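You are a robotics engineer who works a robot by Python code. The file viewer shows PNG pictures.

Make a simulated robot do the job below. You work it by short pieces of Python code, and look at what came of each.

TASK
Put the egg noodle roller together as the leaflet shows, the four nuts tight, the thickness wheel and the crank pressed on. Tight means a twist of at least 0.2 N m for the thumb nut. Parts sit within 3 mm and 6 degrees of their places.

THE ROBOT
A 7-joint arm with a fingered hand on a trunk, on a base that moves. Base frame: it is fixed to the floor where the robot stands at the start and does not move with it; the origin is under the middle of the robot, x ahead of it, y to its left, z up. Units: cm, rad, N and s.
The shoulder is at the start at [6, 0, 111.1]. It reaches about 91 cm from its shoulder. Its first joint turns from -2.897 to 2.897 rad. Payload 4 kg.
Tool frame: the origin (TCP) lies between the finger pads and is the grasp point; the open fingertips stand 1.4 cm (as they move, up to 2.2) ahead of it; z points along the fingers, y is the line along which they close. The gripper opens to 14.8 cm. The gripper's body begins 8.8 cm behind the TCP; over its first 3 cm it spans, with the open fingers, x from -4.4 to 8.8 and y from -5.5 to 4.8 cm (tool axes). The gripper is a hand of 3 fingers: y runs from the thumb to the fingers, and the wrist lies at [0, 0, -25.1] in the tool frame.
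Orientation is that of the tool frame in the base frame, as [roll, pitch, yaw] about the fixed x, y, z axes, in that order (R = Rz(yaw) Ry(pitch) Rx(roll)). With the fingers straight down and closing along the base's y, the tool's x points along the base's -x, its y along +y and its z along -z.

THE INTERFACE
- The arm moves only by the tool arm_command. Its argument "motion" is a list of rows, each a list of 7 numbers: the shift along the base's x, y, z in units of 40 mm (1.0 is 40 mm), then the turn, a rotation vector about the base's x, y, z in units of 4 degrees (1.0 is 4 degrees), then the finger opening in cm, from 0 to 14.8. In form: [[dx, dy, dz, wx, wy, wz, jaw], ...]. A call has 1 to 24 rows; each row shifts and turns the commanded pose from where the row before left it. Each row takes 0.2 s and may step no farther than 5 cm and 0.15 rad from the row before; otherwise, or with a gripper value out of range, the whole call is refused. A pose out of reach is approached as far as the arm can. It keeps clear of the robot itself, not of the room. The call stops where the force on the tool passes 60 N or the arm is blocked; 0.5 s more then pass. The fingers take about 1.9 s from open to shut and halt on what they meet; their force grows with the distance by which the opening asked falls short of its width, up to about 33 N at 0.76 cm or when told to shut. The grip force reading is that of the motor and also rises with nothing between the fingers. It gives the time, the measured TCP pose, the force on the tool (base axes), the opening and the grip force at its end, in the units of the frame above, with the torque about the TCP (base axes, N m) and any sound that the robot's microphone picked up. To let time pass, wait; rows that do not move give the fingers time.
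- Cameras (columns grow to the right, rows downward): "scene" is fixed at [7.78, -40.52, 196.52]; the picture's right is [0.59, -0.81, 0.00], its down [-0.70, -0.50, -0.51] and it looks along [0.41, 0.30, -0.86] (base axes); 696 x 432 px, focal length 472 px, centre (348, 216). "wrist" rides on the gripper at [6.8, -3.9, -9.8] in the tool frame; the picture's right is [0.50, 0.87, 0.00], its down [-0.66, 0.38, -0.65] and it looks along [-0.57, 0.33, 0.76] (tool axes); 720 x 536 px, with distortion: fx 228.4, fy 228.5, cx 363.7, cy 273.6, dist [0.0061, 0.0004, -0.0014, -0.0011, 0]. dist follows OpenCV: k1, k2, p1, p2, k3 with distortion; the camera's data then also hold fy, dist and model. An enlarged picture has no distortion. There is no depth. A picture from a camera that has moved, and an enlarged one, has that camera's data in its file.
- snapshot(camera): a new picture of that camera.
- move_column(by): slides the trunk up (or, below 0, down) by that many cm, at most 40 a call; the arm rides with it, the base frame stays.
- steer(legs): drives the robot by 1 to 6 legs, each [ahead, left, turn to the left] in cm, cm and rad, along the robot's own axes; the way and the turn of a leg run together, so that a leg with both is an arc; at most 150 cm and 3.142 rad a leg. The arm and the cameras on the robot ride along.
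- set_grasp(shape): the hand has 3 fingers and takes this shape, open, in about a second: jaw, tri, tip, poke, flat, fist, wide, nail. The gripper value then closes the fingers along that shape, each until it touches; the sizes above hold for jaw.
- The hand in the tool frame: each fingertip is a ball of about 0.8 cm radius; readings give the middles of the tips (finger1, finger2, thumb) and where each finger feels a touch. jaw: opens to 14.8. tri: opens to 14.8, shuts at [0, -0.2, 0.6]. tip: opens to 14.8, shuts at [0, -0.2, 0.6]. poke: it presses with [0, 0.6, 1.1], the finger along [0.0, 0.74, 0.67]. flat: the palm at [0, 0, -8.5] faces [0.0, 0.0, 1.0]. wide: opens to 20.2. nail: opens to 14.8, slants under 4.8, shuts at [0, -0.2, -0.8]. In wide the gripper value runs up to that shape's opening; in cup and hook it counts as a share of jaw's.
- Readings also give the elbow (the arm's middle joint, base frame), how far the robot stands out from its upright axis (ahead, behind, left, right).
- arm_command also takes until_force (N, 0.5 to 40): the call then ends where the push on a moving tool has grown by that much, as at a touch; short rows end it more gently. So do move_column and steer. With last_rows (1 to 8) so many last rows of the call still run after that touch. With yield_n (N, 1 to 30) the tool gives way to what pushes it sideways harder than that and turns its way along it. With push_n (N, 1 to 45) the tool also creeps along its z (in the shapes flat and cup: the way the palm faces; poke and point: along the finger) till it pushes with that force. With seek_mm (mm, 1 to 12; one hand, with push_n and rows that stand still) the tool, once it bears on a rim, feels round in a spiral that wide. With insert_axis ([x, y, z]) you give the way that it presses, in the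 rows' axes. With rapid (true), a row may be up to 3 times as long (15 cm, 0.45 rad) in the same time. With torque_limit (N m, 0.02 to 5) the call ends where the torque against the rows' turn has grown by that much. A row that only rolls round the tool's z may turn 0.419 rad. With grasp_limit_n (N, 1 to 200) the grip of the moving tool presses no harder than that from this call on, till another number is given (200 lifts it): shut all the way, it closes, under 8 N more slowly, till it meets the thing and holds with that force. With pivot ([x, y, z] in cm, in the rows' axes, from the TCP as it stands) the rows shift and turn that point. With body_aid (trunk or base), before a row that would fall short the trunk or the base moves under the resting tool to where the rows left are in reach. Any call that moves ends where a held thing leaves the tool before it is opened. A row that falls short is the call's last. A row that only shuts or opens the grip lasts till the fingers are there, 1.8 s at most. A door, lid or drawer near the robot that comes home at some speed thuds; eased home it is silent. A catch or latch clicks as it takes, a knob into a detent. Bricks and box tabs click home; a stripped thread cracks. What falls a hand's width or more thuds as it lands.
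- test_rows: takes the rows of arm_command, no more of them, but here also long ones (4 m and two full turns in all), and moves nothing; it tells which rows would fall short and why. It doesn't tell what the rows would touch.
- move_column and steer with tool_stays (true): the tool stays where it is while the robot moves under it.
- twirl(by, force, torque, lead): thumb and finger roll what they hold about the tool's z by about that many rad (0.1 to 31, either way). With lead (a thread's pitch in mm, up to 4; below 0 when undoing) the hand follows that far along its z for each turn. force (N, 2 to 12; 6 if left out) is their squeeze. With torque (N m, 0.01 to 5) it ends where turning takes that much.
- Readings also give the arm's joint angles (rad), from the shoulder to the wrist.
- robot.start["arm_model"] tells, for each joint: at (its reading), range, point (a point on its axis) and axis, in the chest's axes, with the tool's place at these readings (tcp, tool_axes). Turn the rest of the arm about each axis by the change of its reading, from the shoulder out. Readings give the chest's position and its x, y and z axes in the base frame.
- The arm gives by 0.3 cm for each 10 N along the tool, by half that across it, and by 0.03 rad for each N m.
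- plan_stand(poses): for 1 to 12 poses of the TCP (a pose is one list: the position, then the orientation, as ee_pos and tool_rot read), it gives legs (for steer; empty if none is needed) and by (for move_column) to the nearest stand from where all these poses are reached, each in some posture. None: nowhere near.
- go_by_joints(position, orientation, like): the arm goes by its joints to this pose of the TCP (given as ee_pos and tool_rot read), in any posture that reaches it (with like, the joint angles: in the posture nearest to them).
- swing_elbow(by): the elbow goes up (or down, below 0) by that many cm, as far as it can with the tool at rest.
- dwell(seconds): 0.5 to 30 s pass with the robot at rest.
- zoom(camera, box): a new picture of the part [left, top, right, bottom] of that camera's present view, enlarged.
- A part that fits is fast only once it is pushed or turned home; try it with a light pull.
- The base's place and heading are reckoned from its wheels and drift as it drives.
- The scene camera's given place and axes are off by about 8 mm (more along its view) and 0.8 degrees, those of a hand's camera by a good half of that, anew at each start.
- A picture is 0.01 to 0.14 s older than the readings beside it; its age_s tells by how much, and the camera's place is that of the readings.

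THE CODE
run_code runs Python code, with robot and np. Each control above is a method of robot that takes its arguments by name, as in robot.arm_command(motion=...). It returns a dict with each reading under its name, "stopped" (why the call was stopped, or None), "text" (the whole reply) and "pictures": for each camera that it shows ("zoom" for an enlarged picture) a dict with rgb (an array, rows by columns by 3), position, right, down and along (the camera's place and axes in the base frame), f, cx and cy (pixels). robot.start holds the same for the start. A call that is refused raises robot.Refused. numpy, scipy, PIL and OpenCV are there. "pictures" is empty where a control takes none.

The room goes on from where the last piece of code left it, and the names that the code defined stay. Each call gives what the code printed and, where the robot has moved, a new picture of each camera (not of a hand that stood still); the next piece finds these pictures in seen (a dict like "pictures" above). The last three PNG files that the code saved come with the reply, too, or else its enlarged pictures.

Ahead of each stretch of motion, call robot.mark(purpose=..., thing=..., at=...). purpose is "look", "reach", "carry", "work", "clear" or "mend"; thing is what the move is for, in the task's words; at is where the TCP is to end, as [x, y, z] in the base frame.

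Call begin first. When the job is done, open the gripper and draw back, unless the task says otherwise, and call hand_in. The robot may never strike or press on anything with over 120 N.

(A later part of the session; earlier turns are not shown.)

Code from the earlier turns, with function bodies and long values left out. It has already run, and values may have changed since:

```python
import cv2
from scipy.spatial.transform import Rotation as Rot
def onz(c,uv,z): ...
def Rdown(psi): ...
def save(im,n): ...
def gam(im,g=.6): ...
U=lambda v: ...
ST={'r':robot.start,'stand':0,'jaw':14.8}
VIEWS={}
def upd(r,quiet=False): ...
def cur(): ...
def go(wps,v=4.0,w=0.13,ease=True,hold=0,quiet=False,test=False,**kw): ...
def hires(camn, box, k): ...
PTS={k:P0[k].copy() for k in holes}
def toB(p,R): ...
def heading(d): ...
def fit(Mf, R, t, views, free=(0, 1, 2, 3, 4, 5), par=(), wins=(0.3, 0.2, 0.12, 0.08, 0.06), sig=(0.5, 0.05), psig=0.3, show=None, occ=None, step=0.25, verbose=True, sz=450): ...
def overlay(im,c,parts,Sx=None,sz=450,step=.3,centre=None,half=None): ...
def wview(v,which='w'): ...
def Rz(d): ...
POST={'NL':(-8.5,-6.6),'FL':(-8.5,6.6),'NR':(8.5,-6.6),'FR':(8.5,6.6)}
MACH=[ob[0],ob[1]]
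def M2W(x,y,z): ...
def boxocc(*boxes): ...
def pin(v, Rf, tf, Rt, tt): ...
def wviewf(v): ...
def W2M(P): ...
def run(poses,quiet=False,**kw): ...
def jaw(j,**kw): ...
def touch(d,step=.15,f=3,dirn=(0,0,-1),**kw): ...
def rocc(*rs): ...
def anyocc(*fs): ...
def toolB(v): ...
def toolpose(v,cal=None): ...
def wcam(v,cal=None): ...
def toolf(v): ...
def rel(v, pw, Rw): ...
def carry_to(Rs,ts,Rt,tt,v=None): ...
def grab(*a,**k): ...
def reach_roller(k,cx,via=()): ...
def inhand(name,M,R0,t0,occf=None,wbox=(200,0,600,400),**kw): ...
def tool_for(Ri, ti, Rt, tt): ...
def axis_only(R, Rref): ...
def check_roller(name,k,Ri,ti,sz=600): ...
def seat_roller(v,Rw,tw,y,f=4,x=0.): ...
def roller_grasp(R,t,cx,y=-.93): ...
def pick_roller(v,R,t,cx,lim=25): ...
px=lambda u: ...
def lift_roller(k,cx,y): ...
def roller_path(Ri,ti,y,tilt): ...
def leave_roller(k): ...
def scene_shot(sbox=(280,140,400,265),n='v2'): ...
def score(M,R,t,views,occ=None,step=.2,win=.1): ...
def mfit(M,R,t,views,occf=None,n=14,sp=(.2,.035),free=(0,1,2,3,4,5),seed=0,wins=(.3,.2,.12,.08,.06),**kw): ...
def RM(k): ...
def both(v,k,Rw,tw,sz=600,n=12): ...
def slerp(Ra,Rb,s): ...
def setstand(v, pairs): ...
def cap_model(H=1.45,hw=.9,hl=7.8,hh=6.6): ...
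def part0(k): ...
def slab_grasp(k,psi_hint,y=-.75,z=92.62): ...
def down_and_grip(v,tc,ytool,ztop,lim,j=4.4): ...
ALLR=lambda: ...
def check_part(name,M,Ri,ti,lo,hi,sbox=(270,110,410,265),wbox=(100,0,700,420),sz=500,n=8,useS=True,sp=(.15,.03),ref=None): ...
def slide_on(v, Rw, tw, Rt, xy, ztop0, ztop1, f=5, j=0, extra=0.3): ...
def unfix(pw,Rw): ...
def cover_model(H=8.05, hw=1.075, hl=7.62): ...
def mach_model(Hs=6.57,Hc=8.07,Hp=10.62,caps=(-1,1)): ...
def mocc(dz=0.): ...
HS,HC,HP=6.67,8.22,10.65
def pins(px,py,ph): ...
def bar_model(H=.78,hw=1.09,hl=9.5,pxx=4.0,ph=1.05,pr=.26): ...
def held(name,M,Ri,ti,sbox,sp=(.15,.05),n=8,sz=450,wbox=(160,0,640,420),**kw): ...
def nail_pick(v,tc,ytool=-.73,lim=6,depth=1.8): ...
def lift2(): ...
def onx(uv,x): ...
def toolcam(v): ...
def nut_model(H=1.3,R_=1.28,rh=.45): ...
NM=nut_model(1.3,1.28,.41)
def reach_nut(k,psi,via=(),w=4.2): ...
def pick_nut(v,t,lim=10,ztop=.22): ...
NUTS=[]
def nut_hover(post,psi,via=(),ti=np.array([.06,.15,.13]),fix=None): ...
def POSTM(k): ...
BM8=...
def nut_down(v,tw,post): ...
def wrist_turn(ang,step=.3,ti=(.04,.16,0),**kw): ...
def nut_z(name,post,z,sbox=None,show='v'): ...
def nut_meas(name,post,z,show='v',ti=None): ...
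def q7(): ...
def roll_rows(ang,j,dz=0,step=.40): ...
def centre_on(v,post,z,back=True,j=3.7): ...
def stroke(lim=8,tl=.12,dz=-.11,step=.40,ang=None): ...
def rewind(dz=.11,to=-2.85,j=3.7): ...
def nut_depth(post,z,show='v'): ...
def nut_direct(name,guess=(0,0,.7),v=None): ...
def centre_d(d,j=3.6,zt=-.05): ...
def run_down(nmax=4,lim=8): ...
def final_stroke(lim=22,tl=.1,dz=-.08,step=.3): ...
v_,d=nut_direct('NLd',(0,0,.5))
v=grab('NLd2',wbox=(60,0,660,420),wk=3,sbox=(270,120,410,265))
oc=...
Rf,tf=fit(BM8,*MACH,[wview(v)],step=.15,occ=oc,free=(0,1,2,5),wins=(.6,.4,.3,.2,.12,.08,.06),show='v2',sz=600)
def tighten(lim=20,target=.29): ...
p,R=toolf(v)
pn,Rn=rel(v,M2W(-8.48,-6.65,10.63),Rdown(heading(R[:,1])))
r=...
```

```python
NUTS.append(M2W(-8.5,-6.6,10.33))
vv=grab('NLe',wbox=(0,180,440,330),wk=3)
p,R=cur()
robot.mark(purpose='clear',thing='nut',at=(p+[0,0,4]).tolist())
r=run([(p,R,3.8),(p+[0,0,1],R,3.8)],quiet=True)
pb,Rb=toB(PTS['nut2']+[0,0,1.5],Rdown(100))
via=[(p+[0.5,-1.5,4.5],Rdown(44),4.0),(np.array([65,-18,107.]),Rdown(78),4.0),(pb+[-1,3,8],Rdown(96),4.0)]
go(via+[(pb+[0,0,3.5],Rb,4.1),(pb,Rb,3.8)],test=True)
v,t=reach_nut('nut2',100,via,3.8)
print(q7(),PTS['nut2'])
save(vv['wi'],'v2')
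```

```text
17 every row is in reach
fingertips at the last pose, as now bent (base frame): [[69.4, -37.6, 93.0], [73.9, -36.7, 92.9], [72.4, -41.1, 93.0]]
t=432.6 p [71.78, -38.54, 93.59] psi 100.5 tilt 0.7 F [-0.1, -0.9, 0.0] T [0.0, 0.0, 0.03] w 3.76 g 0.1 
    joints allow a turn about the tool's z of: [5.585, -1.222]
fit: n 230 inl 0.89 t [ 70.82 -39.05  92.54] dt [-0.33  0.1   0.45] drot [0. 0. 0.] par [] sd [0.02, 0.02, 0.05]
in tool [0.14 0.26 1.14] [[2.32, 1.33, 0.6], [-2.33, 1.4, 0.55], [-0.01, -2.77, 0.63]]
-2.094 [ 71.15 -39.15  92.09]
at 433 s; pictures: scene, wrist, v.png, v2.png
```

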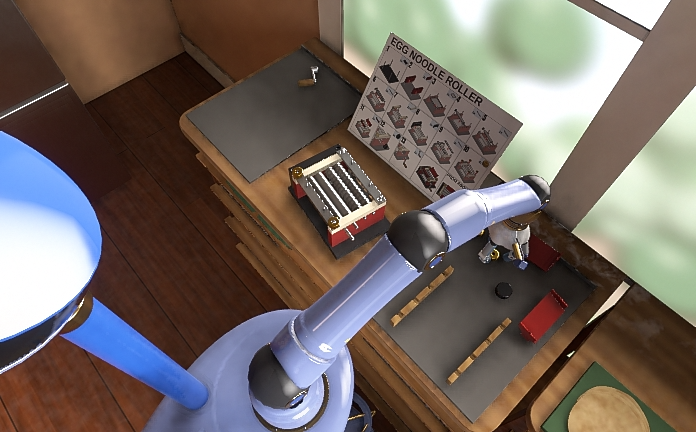

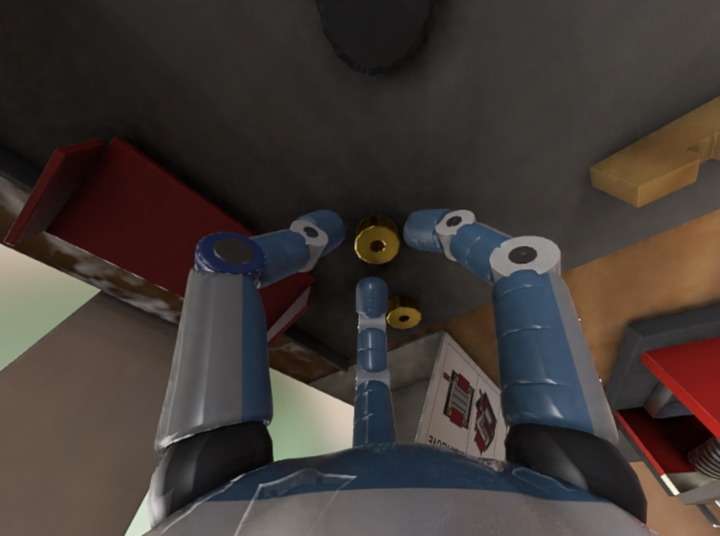

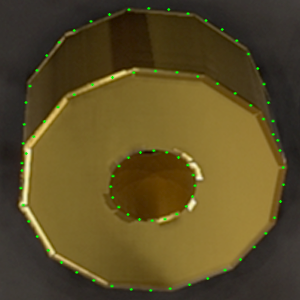

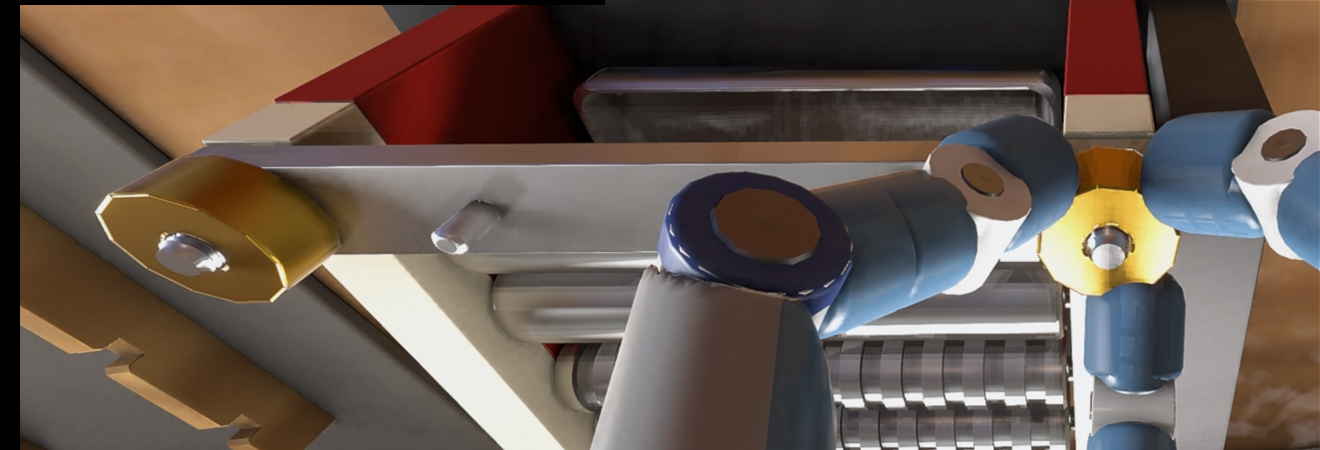

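```python
vc=grab('ch1a',wbox=(0,100,360,380),wk=4)
vw=grab('wha',wbox=(280,0,480,120),wk=5)
p,R=toolpose(v);cpos=p+R@np.array([6.8,-3.9,-9.8]);t=t+U(t-cpos)*.15
r=pick_nut(v,t,lim=10,ztop=.22)
ok=len(r['touch'])==3 and 2.1<r['gripper_width']<2.5
if ok:
    p,R=cur()
    robot.mark(purpose='carry',thing='nut',at=toB(M2W(*POST['FL'],HP+1.3),Rdown(180))[0].tolist())
    via=[(p+[0,0,2],R),(p+[-1,2,7],Rdown(104)),(np.array([67,-20,107.5]),Rdown(132)),(np.array([67.5,-6,108.]),Rdown(160))]
    v,Rw,tw=nut_hover('FL',180,via,ti=np.array([.02,.05,.2]),fix=True)
    print(q7(),W2M(toolf(v)[0]))
```

```text
t=433.7 p [71.81, -38.15, 92.48] psi 100.5 tilt 0.7 F [0.0, 0.6, 0.6] T [0.01, 0.05, 0.01] w 3.76 g 0.1 
    joints allow a turn about the tool's z of: [5.585, -1.396]
t=435.5 p [71.8, -38.16, 92.5] psi 100.5 tilt 0.7 F [-0.4, 0.6, -0.1] T [0.0, 0.0, -0.01] w 2.14 g 7.4 
    mean force: [-0.04, -0.04, 0.03]
    touch: [[1.1, 0.65, 0.62], [-1.06, 0.71, 0.62], [-0.02, -1.3, 0.48]]
    joints allow a turn about the tool's z of: [5.585, -1.396]
tips [[1.52, 1.02, 0.59], [-1.66, 0.95, 0.6], [-0.05, -1.79, 0.63]]
t=439.1 p [69.47, 6.34, 105.01] psi -179.6 tilt 0.4 F [-0.5, -0.8, -0.6] T [0.01, 0.02, -0.03] w 2.14 g 6.9 
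    touch: [[1.12, 0.56, 0.62], [-1.17, 0.63, 0.43], [0.01, -1.28, 0.53]]
    joints allow a turn about the tool's z of: [6.109, -0.524]
fit: n 739 inl 0.88 t [59.56  0.21 91.66] dt [-0.43  0.1   0.05] drot [0.   0.   0.06] par [] sd [0.01, 0.01, 0.01, 0.05]
scores [48, 48, 48, 48, 48, 44] spread of best 3 [0.   0.01 0.01]
nut [ 0.08  0.32 13.16] in tool [0.01 0.   0.14]
-2.571 [-8.43  6.92 13.29]
at 439 s; pictures: scene, wrist, v.png
```

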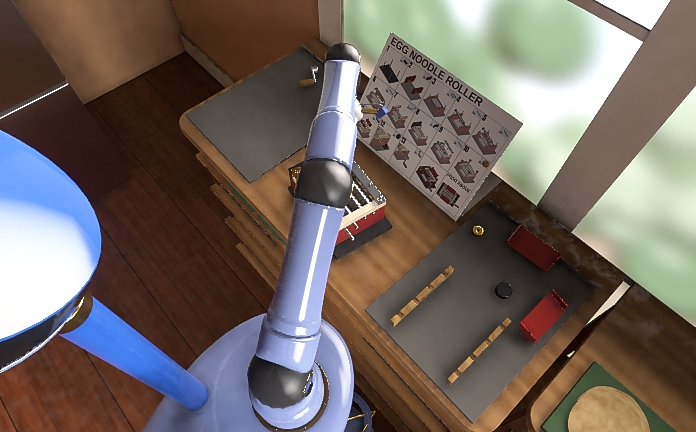

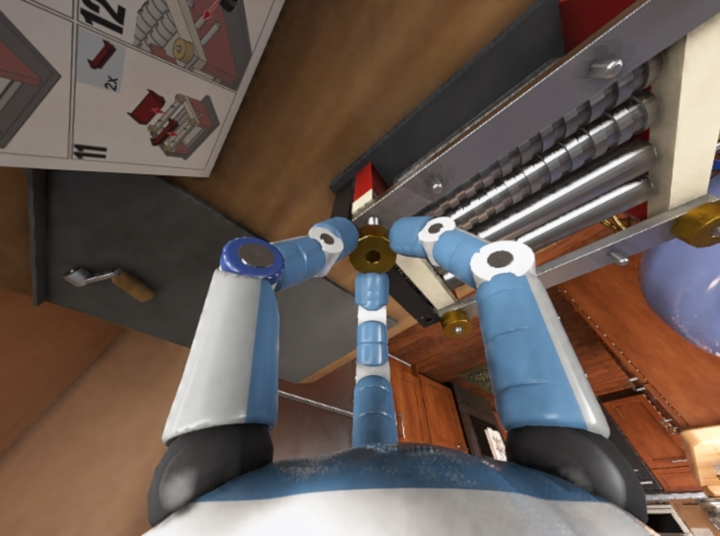

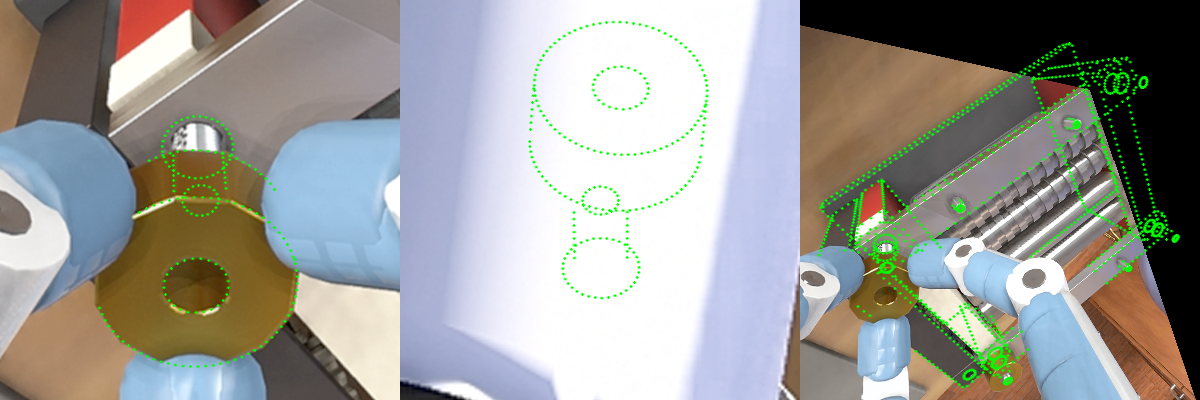

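```python
ZO=cur()[0][2]-W2M(toolf(v)[0])[2];print('ZO',ZO)
r=nut_down(v,tw,'FL')
r=jaw(3.6)
v_,d=nut_direct('FLb',(0,0,.8))
print('expected dz',cur()[0][2]-ZO-10.86)
```

```text
ZO 91.71603437159251
t=440.9 p [69.33, 6.58, 103.95] psi -179.6 tilt 0.4 F [0.1, -0.1, -0.6] T [-0.05, 0.0, -0.01] w 2.27 g 8.4 STOP: stopped in row 6: the force on the tool changed by as much as was asked; the commanded pose now lies on the row's line, as far along as the tool got
    touch: [[1.1, 0.65, 0.57], [-1.29, 0.66, 0.55], [0.01, -1.31, 0.51]]
    joints allow a turn about the tool's z of: [6.109, -0.524]
nut bottom at about 10.80 [[1.62, 0.92, 0.55], [-1.75, 0.95, 0.52], [0.0, -1.8, 0.41]]
scores [30, 24, 22, 21, 19, 19, 18, 16] spread of best 3 [0.49 0.58 1.21]
nut top in tool [-0.03 -0.19  0.17]
expected dz 1.3739656284074897
at 442 s; pictures: scene, wrist, v.png
```

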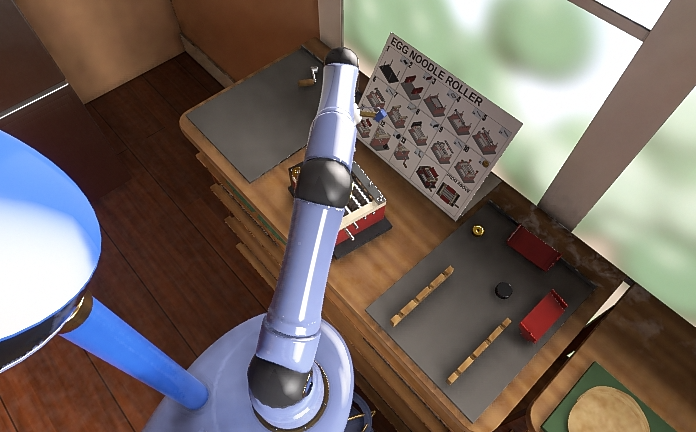

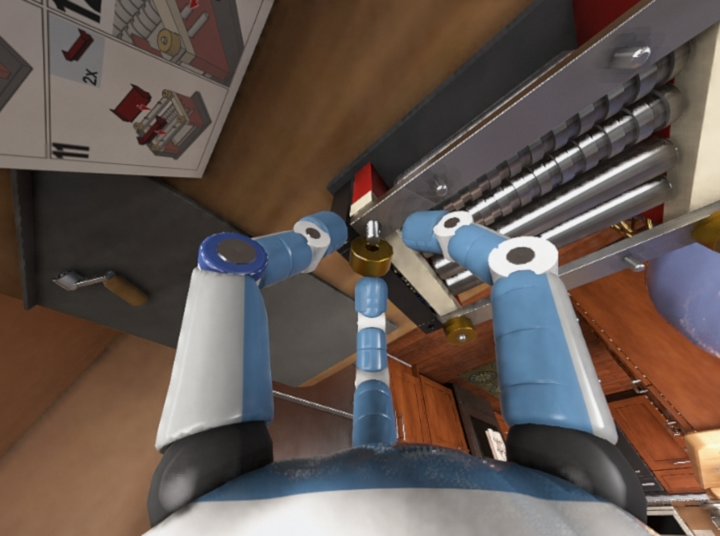

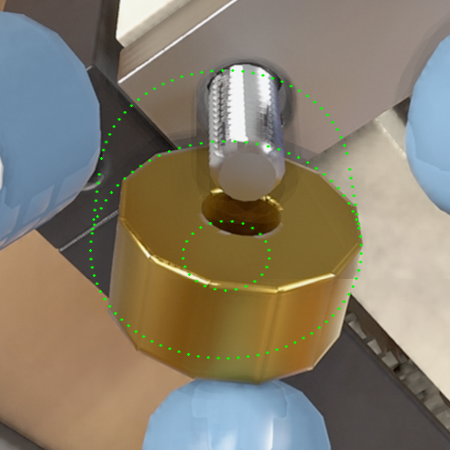

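```python
v=grab('FLc',wbox=(60,0,660,420),wk=3,sbox=(270,120,410,265))
oc=anyocc(mocc(),boxocc((np.eye(3),M2W(-9,5.5,10.4),[-1.6,-1.6,-1.8],[1.6,1.6,.8]),*[(np.eye(3),t_,[-1.3,-1.3,-1.3],[1.3,1.3,.4]) for t_ in NUTS]))
Rf,tf=fit(BM8,*MACH,[wview(v)],step=.15,occ=oc,free=(0,1,2,5),wins=(.6,.4,.3,.2,.12,.08,.06));pin(v,Rf,tf,*MACH)
p,R=toolf(v);print('TCP',W2M(p),'cam',W2M(p+R@np.array([6.2,-4,-9.8])))
im,c=hires('wrist',(310,180,450,320),6);v2=dict(v,wi=im,wc=c);VIEWS['FLc2']=v2
save(gam(im) if False else im,'v')
```

```text
fit: n 787 inl 0.92 t [59.61  0.29 91.66] dt [-0.37  0.18  0.05] drot [0.   0.   0.08] par [] sd [0.01, 0.01, 0.01, 0.05]
TCP [-8.54  6.65 12.28] cam [-4.12 12.6  22.05]
at 442 s; pictures: v.png
```

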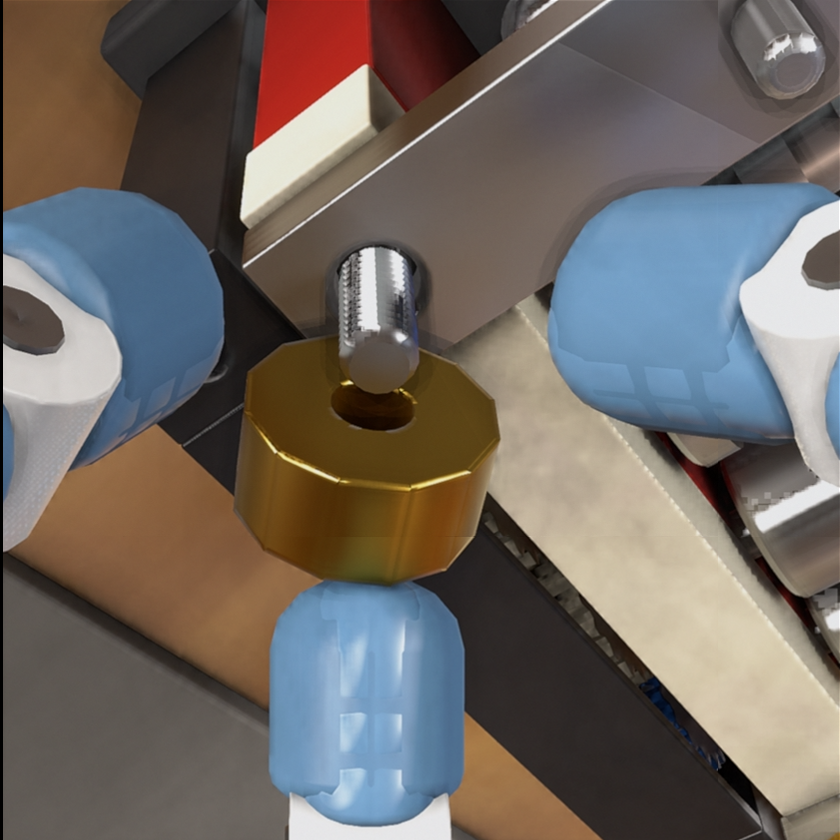

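```python
print(ST['r']['text'])
print(NM)
v2=VIEWS['FLc2']
RM=MACH[0]
cam=wviewf(v2)[1]['position'];dcam=U((cam-M2W(-8.5,6.6,10))*[1,1,0])
def Rax(ax):
    z=U(ax);x=U(np.cross([0,0,1],z));return np.c_[x,np.cross(z,x),z]
R0=Rax(dcam);t0=M2W(-8.5,6.6,10.3)+dcam*-.45
Rn_,tn_=mfit(NM,R0,t0,[wviewf(v2)],n=40,sp=(.25,.15),step=.08,sig=(.5,.3),wins=(.4,.25,.15,.1,.06,.04))
print('face centre',W2M(tn_),'axis',RM.T@Rn_[:,2],'centre',W2M(tn_-Rn_[:,2]*.65))
a=wviewf(v2);save(overlay(a[0],a[1],[(NM,Rn_,tn_),(POSTM('FL'),*MACH)],None,700,.1,tn_,2.6),'v')
```

```text
clock: 442.2
ee_pos: [69.32, 6.6, 103.95]
tool_rot: [-3.137, 0.007, -1.564]
force: [-0.5, 0.4, -0.6]
mean force: [0.06, 0.31, 0.32]
ft_torque: [0.02, 0.04, 0.0]
gripper_width: 3.65
gripper_force: 0.1
shape: tip
fingertips: [[2.23, 1.29, 0.58], [-2.25, 1.2, 0.56], [-0.03, -2.38, 0.56]]
joint angles: [-0.291, 0.798, 0.332, 1.021, -0.237, 1.351, -2.562]
elbow: [41.58, -10.95, 132.27]
joints allow a turn about the tool's z of: [6.109, -0.524]
trunk travel left (down, up): [-54.9, 4.1]
robot x, y, heading: [10.47, -19.96, 0.012]
stands out: [65.5, 35.2, 32.2, 32.3]
chest position: [10.85, -19.85, 111.29]
chest axes: [[1.0, 0.0092, -0.0001], [-0.0092, 1.0, -0.0001], [0.0001, 0.0001, 1.0]]
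[('c', array([0., 0., 0.]), array([0., 0., 1.]), 1.28, True), ('c', array([0., 0., 0.]), array([0., 0., 1.]), 0.41, True), ('c', array([ 0. ,  0. , -1.3]), array([0., 0., 1.]), 1.28, 'near'), ('y', array([ 0. ,  0. , -1.2]), array([ 0. ,  0. , -0.1]), 1.28)]
scores [57, 57, 57, 56, 56, 56, 56, 56] spread of best 3 [0.01 0.02 0.03]
face centre [-8.84  6.24 10.57] axis [0.71 0.7  0.03] centre [-9.3   5.79 10.55]
at 442 s; pictures: v.png
```

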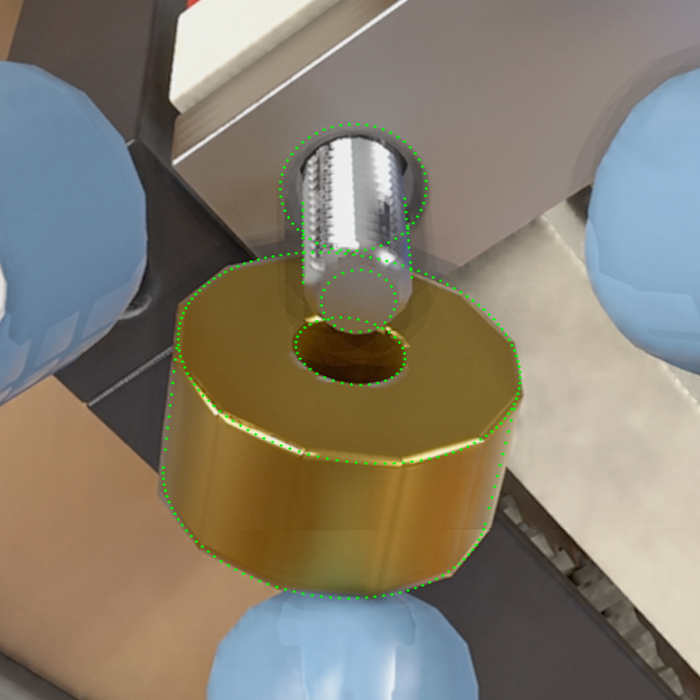

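```python
c=wviewf(v2)[1]
for uv in [(245,262),(305,340),(530,297),(445,350),(600,3),(790,160)]:
    print(uv,W2M(onz(c,uv,91.61+9.03)))
cam=c['position']
for zc in (10.55,10.4,10.28):
    cc=tn_-Rn_[:,2]*.65;s=(cam[2]-91.61-zc)/(cam[2]-cc[2]);print(zc,W2M(cam+s*(cc-cam)))
p,R=toolf(v2)
for f in ST['r']['fingertips']: print(W2M(p+R@np.array(f)))
```

```text
(245, 262) [-9.42  7.68  9.03]
(305, 340) [-9.53  6.53  9.03]
(530, 297) [-7.28  5.45  9.03]
(445, 350) [-8.39  5.47  9.03]
(600, 3) [-5.08  7.68  9.03]
(790, 160) [-4.38  5.16  9.03]
10.55 [-9.3   5.79 10.55]
10.4 [-9.37  5.7  10.4 ]
10.28 [-9.42  5.62 10.28]
[-6.    6.25 11.68]
[-10.21   4.72  11.73]
[-9.43  8.86 11.73]
at 442 s; pictures: none, as the robot has not moved
```

```python
e2=RM@U([-.69,-.72,0])   # from the post toward the far finger
p,R=toolf(v2);p0,R0=cur()
pn,Rn=rel(v2,p-e2*.14-[0,0,1.33],Rz(-2)@Rdown(heading(R[:,1])))
robot.mark(purpose='mend',thing='nut',at=pn.tolist())
d_=pn-p0
poses=[(p0+d_*[min(1,s*3),min(1,s*3),s],slerp(R0,Rn,s),3.6) for s in np.linspace(0,1,9)[1:]]
r=run(poses,until_force=4)
v=grab('FLd',wbox=(60,0,660,420),wk=3)
Rf,tf=fit(BM8,*MACH,[wview(v)],step=.15,occ=oc,free=(0,1,2,5),wins=(.6,.4,.3,.2,.12,.08,.06));pin(v,Rf,tf,*MACH)
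im,c=hires('wrist',(310,200,450,340),6);v2=dict(v,wi=im,wc=c);VIEWS['FLd2']=v2
Rn_,tn_=mfit(NM,Rn_,M2W(-8.88,6.17,10.35),[wviewf(v2)],n=24,sp=(.2,.1),step=.08,sig=(.5,.3),wins=(.4,.25,.15,.1,.06,.04))
print('face centre',W2M(tn_),'axis',RM.T@Rn_[:,2],'centre',W2M(tn_-Rn_[:,2]*.65))
p,R=toolf(v2);print('TCP',W2M(p))
for f in ST['r']['fingertips']: print(W2M(p+R@np.array(f)))
a=wviewf(v2);save(overlay(a[0],a[1],[(NM,Rn_,tn_),(POSTM('FL'),*MACH)],None,700,.1,tn_,3),'v')
```

```text
t=444.2 p [69.23, 6.45, 102.65] psi 178.8 tilt 0.3 F [0.3, -1.2, 0.1] T [-0.03, 0.02, 0.02] w 3.7 g 0.1 
    joints allow a turn about the tool's z of: [6.109, -0.524]
Traceback (most recent call last):
  File "code135", line 8, in <module>
    v=grab('FLd',wbox=(60,0,660,420),wk=3)
  File "code51", line 33, in grab
    v=_grab(*a,**k);save(np.zeros((8,8,3),np.uint8),'v');LAST[0]=v;return v
  File "code12", line 72, in grab
    if wbox is not None: v['wi'],v['wc']=hires('wrist',wbox,wk)
                                         ~~~~~^^^^^^^^^^^^^^^^^
  File "code12", line 61, in hires
    if c is None: c=cam(p); c['f']=f0*k; c['cx']=(cx0-x0)*k-.5; c['cy']=(cy0-y0)*k-.5
                    ~~~^^^
TypeError: 'numpy.ndarray' object is not callable
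at 444 s; pictures: scene, wrist, 1157_zoom.png
```

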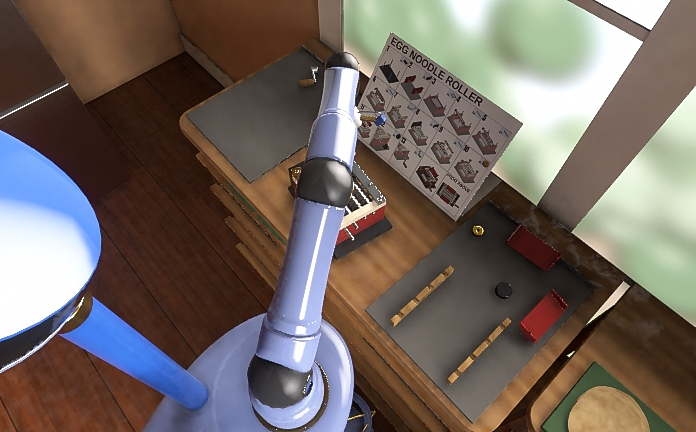

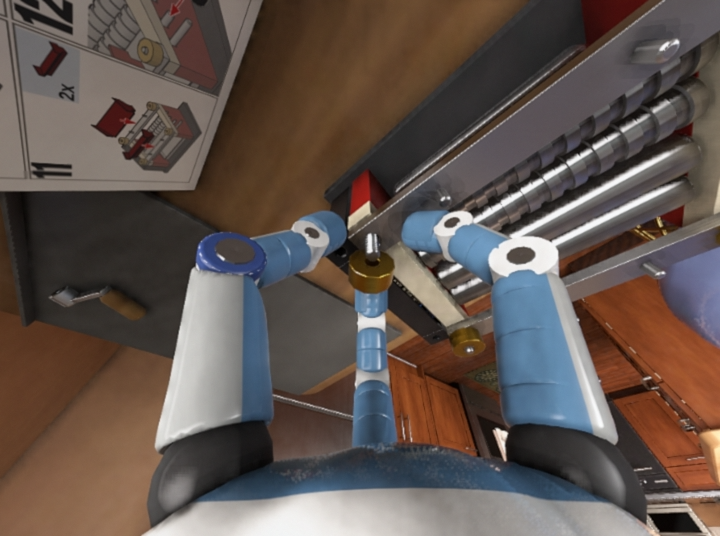

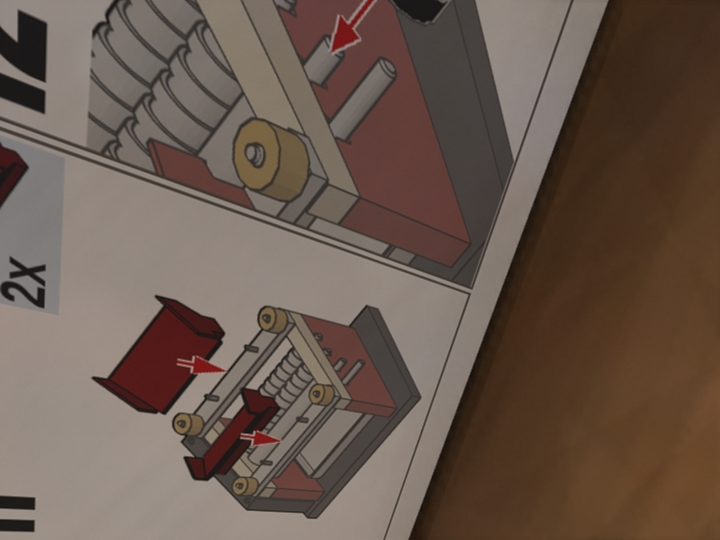

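```python
import linecache,ast,re
defs={}
for i in range(1,140):
    src=''.join(linecache.getlines('code%d'%i))
    if not src: continue
    try: tree=ast.parse(src)
    except: continue
    for n in tree.body:
        if isinstance(n,ast.FunctionDef): defs[n.name]=(i,ast.get_source_segment(src,n))
bad=[k for k in defs if not callable(globals().get(k))]
print(bad,[defs[k][0] for k in bad])
print(defs.get('cam'))
print(sorted(defs))
```

```text
['cam', 'RM'] [6, 61]
(6, "def cam(p):\n    return {k:(np.array(v,float) if k in('position','right','down','along') else v) for k,v in p.items() if k!='rgb'}")
['BA', 'M2W', 'POSTM', 'RM', 'Rax', 'Rdown', 'Rof', 'Rz', 'W2M', 'Z', 'addbase', 'anyocc', 'axis_only', 'bar_model', 'base_model', 'bm2', 'both', 'box', 'boxocc', 'cam', 'camB', 'cap_model', 'carry_to', 'centre_d', 'centre_on', 'check', 'check_part', 'check_roller', 'cir', 'circ', 'corr', 'cover_model', 'cur', 'cyl', 'down_and_grip', 'edges', 'final_stroke', 'fit', 'fk', 'gam', 'go', 'grab', 'grip', 'hand_spheres', 'heading', 'hecam', 'held', 'hidden', 'hires', 'inhand', 'jaw', 'leave_roller', 'lift2', 'lift_roller', 'logim', 'look', 'mach_from_pts', 'mach_model', 'mcam', 'mfit', 'mocc', 'mosaic', 'movecam', 'mtop', 'nail_pick', 'near', 'nut_depth', 'nut_direct', 'nut_down', 'nut_hover', 'nut_meas', 'nut_model', 'nut_z', 'onplane', 'onx', 'onz', 'orth2px', 'ortho', 'overlay', 'panel', 'part0', 'pick_nut', 'pick_roller', 'pin', 'pins', 'place_model', 'plan', 'plane_view', 'pose', 'prof', 'proj', 'q7', 'ray', 'reach_nut', 'reach_roller', 'rel', 'res', 'rewind', 'rocc', 'roll_rows', 'roller_grasp', 'roller_model', 'roller_path', 'rows_of', 'rpy', 'run', 'run_down', 'samples', 'save', 'scam', 'scene_shot', 'score', 'seat_roller', 'seg', 'setstand', 'sheet', 'shut', 'side_model',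 'slab_grasp', 'slab_off', 'slerp', 'slide_on', 'sphere_pts', 'stT', 'stroke', 'tcam', 'tighten', 'toB', 'toW', 'toolB', 'tool_for', 'toolcam', 'toolf', 'toolpose', 'touch', 'tray_model', 'tri', 'tview', 'unfix', 'upd', 'wcam', 'wcamf', 'wrist_turn', 'wview', 'wviewf']
at 444 s; pictures: none, as the robot has not moved
```

```python
exec(defs['cam'][1]);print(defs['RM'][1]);exec(defs['RM'][1]);MR_=MACH[0]
v=grab('FLd',wbox=(60,0,660,420),wk=3)
Rf,tf=fit(BM8,*MACH,[wview(v)],step=.15,occ=oc,free=(0,1,2,5),wins=(.6,.4,.3,.2,.12,.08,.06));pin(v,Rf,tf,*MACH)
im,c=hires('wrist',(310,200,450,340),6);v2=dict(v,wi=im,wc=c);VIEWS['FLd2']=v2
Rn_,tn_=mfit(NM,Rn_,M2W(-8.88,6.17,10.35),[wviewf(v2)],n=24,sp=(.2,.1),step=.08,sig=(.5,.3),wins=(.4,.25,.15,.1,.06,.04))
print('face centre',W2M(tn_),'axis',MR_.T@Rn_[:,2],'centre',W2M(tn_-Rn_[:,2]*.65))
p,R=toolf(v2);print('TCP',W2M(p))
for f in ST['r']['fingertips']: print(W2M(p+R@np.array(f)))
a=wviewf(v2);save(overlay(a[0],a[1],[(NM,Rn_,tn_),(POSTM('FL'),*MACH)],None,700,.1,tn_,3),'v')
```

```text
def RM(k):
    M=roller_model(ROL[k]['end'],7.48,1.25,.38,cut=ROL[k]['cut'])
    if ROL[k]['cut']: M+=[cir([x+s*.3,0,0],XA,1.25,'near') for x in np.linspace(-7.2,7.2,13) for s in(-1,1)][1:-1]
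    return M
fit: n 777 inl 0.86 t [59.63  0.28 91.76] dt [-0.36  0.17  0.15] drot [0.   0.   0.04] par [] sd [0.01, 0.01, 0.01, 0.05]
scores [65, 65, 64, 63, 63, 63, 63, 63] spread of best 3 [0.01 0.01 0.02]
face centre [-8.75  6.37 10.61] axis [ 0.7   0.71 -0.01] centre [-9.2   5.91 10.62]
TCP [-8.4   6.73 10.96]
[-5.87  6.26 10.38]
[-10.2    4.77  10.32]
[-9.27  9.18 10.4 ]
at 444 s; pictures: v.png
```

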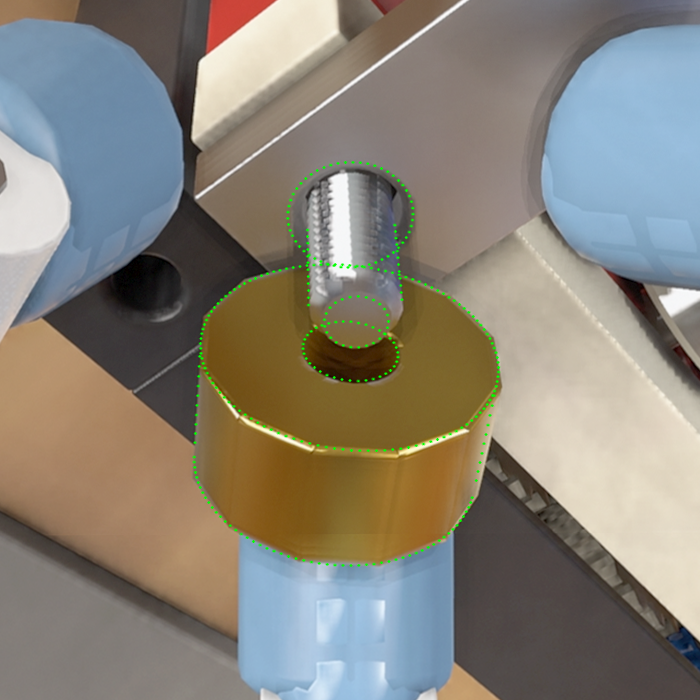

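```python
p0,R0=cur();eb=R0@U([-2.25,1.25,0]);eb[2]=0
poses=[(p0+eb*.8*s,R0,j) for s,j in zip((.2,.45,.7,.9,1,1,1,1),(3.2,2.8,2.4,2.0,1.6,0,0,0))]
r=run(poses,grasp_limit_n=5);print(r['fingertips'])
v=grab('FLe',wbox=(310,200,450,340),wk=6)
p,R=toolpose(v)
Rn2,tn2=mfit(NM,Rn_,p+R@np.array([.2,-.1,.4]),[wview(v)],n=24,sp=(.2,.1),step=.08,sig=(.5,.3),wins=(.4,.25,.15,.1,.06,.04))
print('centre in tool',R.T@(tn2-Rn2[:,2]*.65-p),'axis in tool',R.T@Rn2[:,2])
a=wview(v);save(overlay(a[0],a[1],[(NM,Rn2,tn2)],None,700,.1,tn2,3),'v')
```

```text
t=446.5 p [68.89, 7.11, 102.62] psi 178.8 tilt 0.3 F [-1.3, -1.2, 0.7] T [-0.02, 0.03, -0.05] w 1.86 g 5.1 
    mean force: [-0.15, -0.15, -0.01]
    touch: [[0.67, 0.74, 0.5], [-1.01, 0.67, 0.4], [-0.7, -1.12, 0.34]]
    joints allow a turn about the tool's z of: [5.934, -0.524]
[[1.24, 0.68, 0.49], [-1.47, 0.84, 0.53], [0.0, -1.37, 0.53]]
scores [47, 47, 47, 47, 47, 47, 46, 46] spread of best 3 [0. 0. 0.]
centre in tool [-0.55  0.16  0.39] axis in tool [ 0.83 -0.55  0.02]
at 447 s; pictures: scene, wrist, v.png
```

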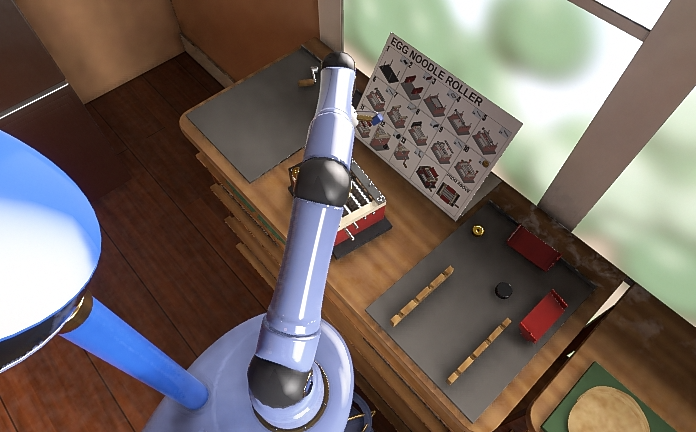

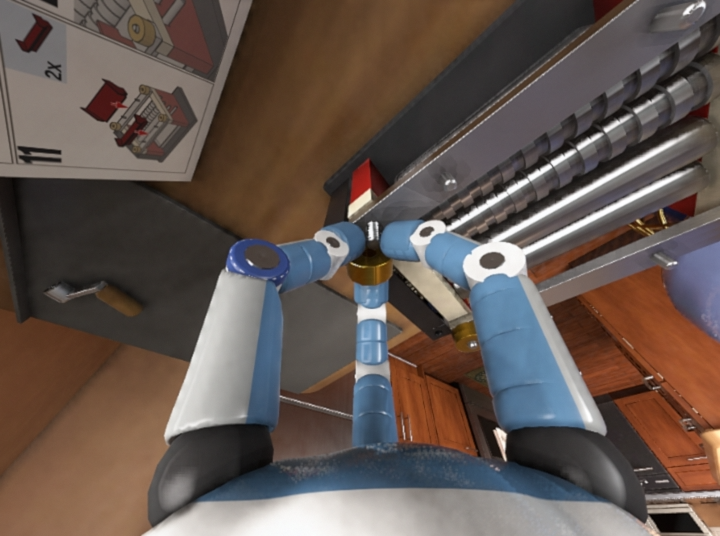

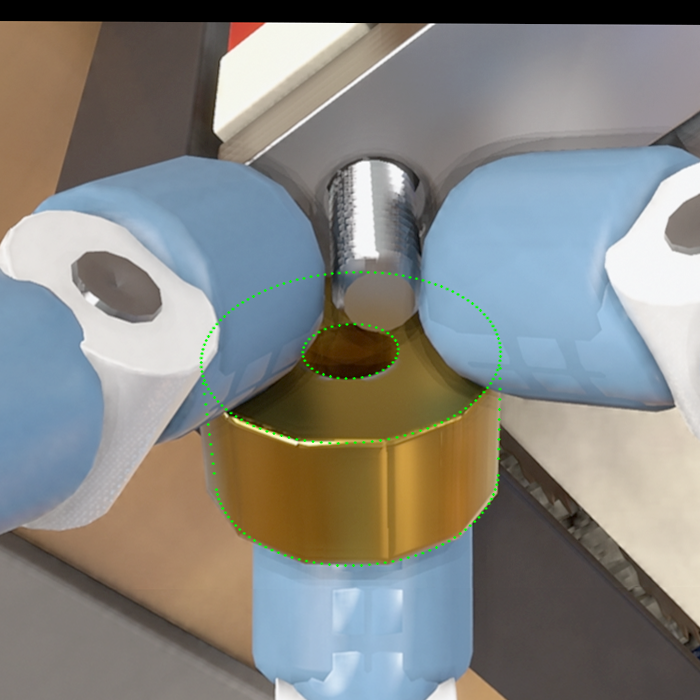

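```python
p0,R0=cur()
Rv=Rdown(77);fw=Rv@U([.84,-.54,0]);Rt=Rot.from_rotvec(np.radians(38)*U(np.cross([0,0,1],fw))).as_matrix()@Rv
pb,Rb=toB(np.array([67,-21.5,93.1]),Rt)
robot.mark(purpose='mend',thing='nut',at=(pb-[0,0,1]).tolist())
r=run([(p0+[0,0,z],R0,0) for z in(.2,.5,1.,1.7)],grasp_limit_n=6);print(r['fingertips'])
if len(r.get('touch') or [])==3 and r['gripper_width']>1.3:
    wps=[(p0+[0,-.5,5],Rdown(174)),(np.array([68,-10,107.5]),Rdown(125)),(pb+[0,1,9],slerp(Rv,Rb,.55)),(pb+[0,0,2],Rb),(pb,Rb)]
    go(wps,v=3,w=.11,test=True)
    r=go(wps,v=3,w=.11);print(r['fingertips'])
    v=grab('FLf',wbox=(280,170,480,370),wk=4,sbox=(330,180,470,300))
    save(np.hstack([cv2.resize(v['wi'],(600,600)),cv2.resize(v['si'],(700,600))]),'v')
```

```text
t=447.8 p [68.85, 7.16, 104.27] psi 178.8 tilt 0.3 F [0.8, 0.1, 0.2] T [0.0, -0.01, -0.01] w 1.81 g 5.7 
    touch: [[0.63, 0.89, 0.42], [-1.03, 0.8, 0.29], [-0.58, -0.95, 0.46]]
    joints allow a turn about the tool's z of: [5.934, -0.524]
[[1.24, 0.68, 0.49], [-1.46, 0.85, 0.48], [-0.02, -1.44, 0.35]]
22 every row is in reach
fingertips at the last pose, as now bent (base frame): [[67.1, -20.0, 92.3], [69.3, -20.4, 93.8], [67.7, -22.2, 92.3]]
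t=452.7 p [67.73, -20.9, 93.0] psi 83.1 tilt 37.8 F [0.4, 0.2, -0.6] T [-0.03, -0.01, -0.01] w 1.87 g 6.1 
    touch: [[0.73, 0.95, 0.48], [-0.84, 0.89, 0.45], [-0.58, -1.1, 0.36]]
    joints allow a turn about the tool's z of: [6.283, -2.793]
[[1.24, 0.68, 0.49], [-1.42, 0.9, 0.47], [-0.02, -1.46, 0.55]]
at 453 s; pictures: scene, wrist, v.png
```

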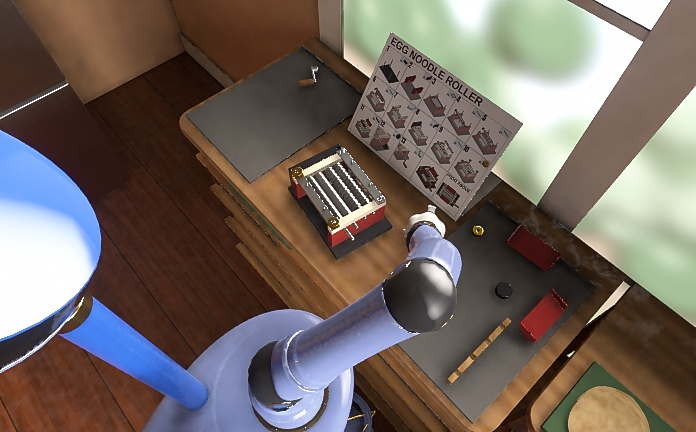

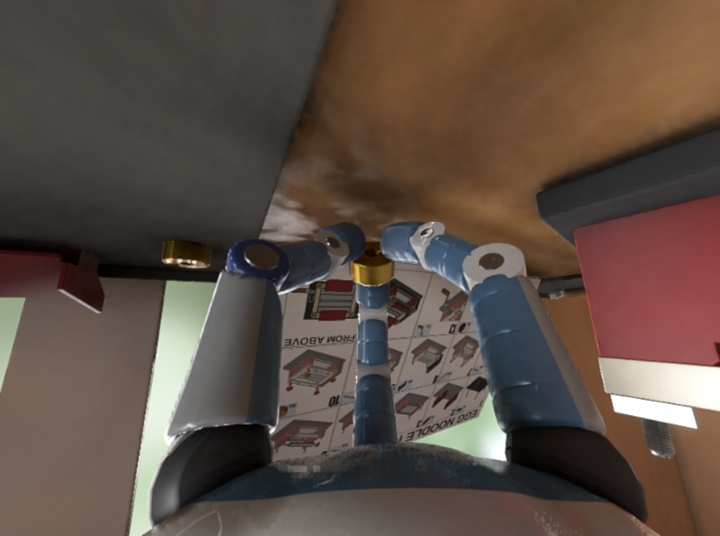

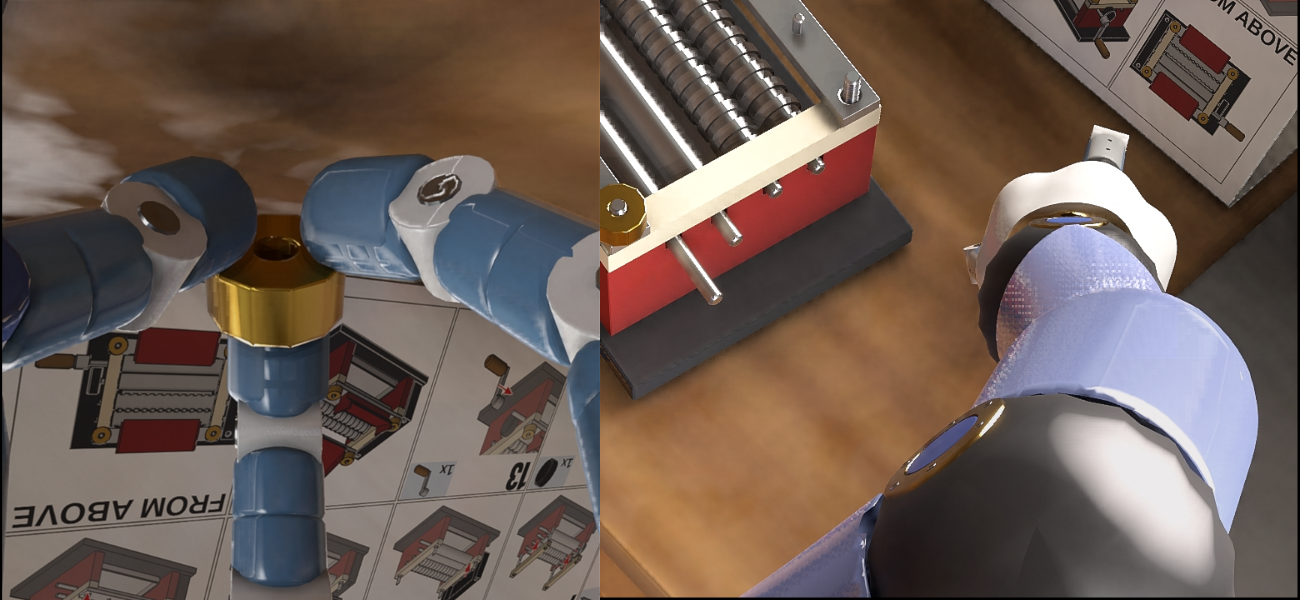

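```python
r=touch(1.6,.16,3)
p0,R0=cur()
if r['stopped']:
    r=run([(p0+[0,0,z],R0,j) for z,j in((.12,2.4),(.26,3.0),(.42,3.6),(.55,4.2),(.6,4.2))])
v=grab('FLg',wbox=(280,140,480,340),wk=4)
save(v['wi'],'v')
```

```text
t=455.2 p [67.72, -20.93, 91.92] psi 83.3 tilt 37.9 F [0.0, 1.1, -0.1] T [-0.02, 0.01, 0.0] w 1.97 g 6.6 STOP: stopped in row 10: the force on the tool changed by as much as was asked; the commanded pose now lies on the row's line, as far along as the tool got
    touch: [[0.69, 0.94, 0.34], [-0.92, 0.85, 0.42], [-0.59, -1.25, 0.5]]
    joints allow a turn about the tool's z of: [6.283, -2.793]
t=456.7 p [67.59, -21.12, 92.44] psi 83.3 tilt 37.9 F [-0.3, 0.4, 1.6] T [0.0, -0.03, -0.02] w 4.17 g 0.0 
    touch: [-, -, [0.48, -3.13, 1.44]]
    joints allow a turn about the tool's z of: [6.283, -2.793]
at 457 s; pictures: scene, wrist, v.png
```

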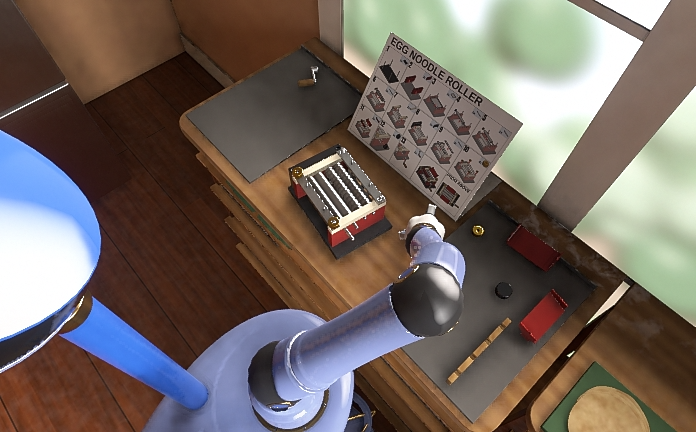

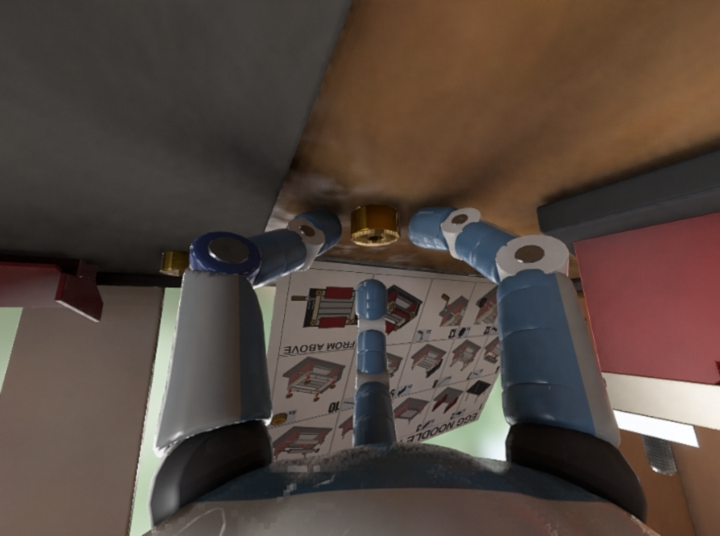

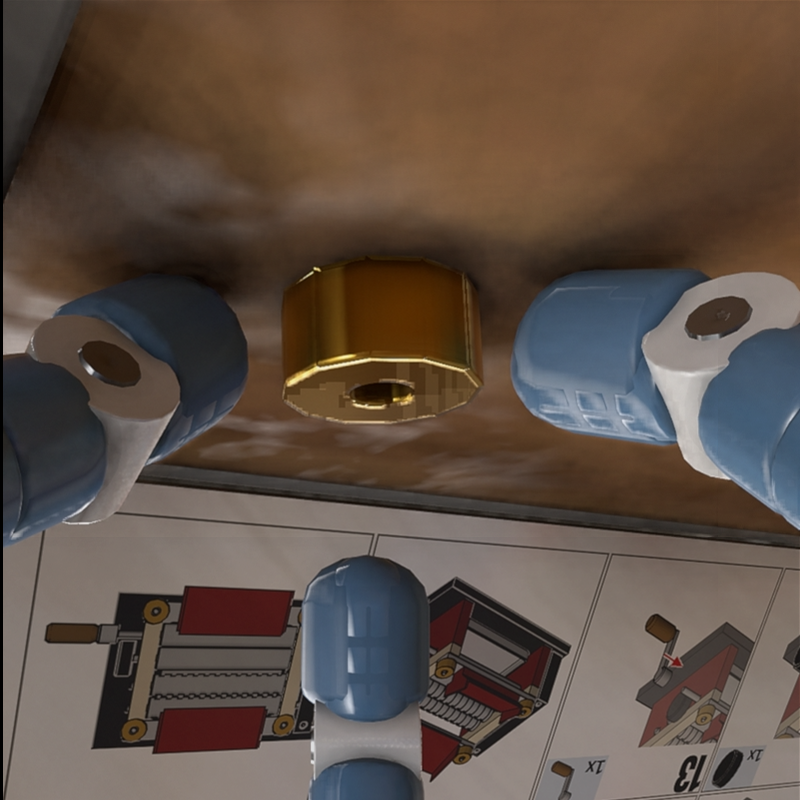

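```python
p,R=toolpose(v)
Rq,tq=mfit(NM,np.eye(3),p+R@np.array([.4,-.1,.7]),[wview(v)],n=16,sp=(.3,.02),free=(0,1,2),step=.08,wins=(.4,.25,.15,.1,.06,.04))
print(tq,p)
cp=wview(v)[1]['position'];tq2=tq+U(tq-cp)*.25;print(tq2)
PTS['nut2b']=np.r_[tq2[:2],91.55]
pb,Rb=toB(PTS['nut2b']+[0,0,1.5],Rdown(105))
robot.mark(purpose='mend',thing='nut',at=(pb-[0,0,1.25]).tolist())
p0,R0=cur()
r=go([(p0+[0,0,.6],slerp(R0,Rb,.15),4.2),(pb,Rb,4.0)],v=2,w=.12)
v=grab('n2bh',wbox=(260,140,480,340),wk=4)
_,t=fit(NM,np.eye(3),PTS['nut2b'],[wview(v)],free=(0,1,2),step=.1,sig=(.12,.05),wins=(.5,.3,.2,.1,.06),show='v',sz=300)
p,R=toolpose(v);print('in tool',R.T@(t-p),r['fingertips'])
```

```text
scores [77, 74, 66, 66, 65, 65, 31, 30] spread of best 3 [0.14 0.03 0.05]
[ 66.74 -21.73  91.43] [ 67.04 -21.78  92.44]
[ 66.96 -21.65  91.34]
t=458.7 p [67.64, -20.78, 92.98] psi 105.3 tilt 0.6 F [0.8, 0.5, -0.4] T [0.04, 0.01, 0.0] w 3.98 g 0.0 
    joints allow a turn about the tool's z of: [5.585, -1.92]
fit: n 227 inl 0.69 t [ 66.63 -21.56  91.48] dt [-0.32  0.09 -0.07] drot [0. 0. 0.] par [] sd [0.02, 0.03, 0.06]
in tool [0.38 0.05 1.51] [[2.43, 1.45, 0.56], [-2.44, 1.41, 0.59], [-0.03, -2.82, 0.63]]
at 459 s; pictures: scene, wrist, v.png
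```

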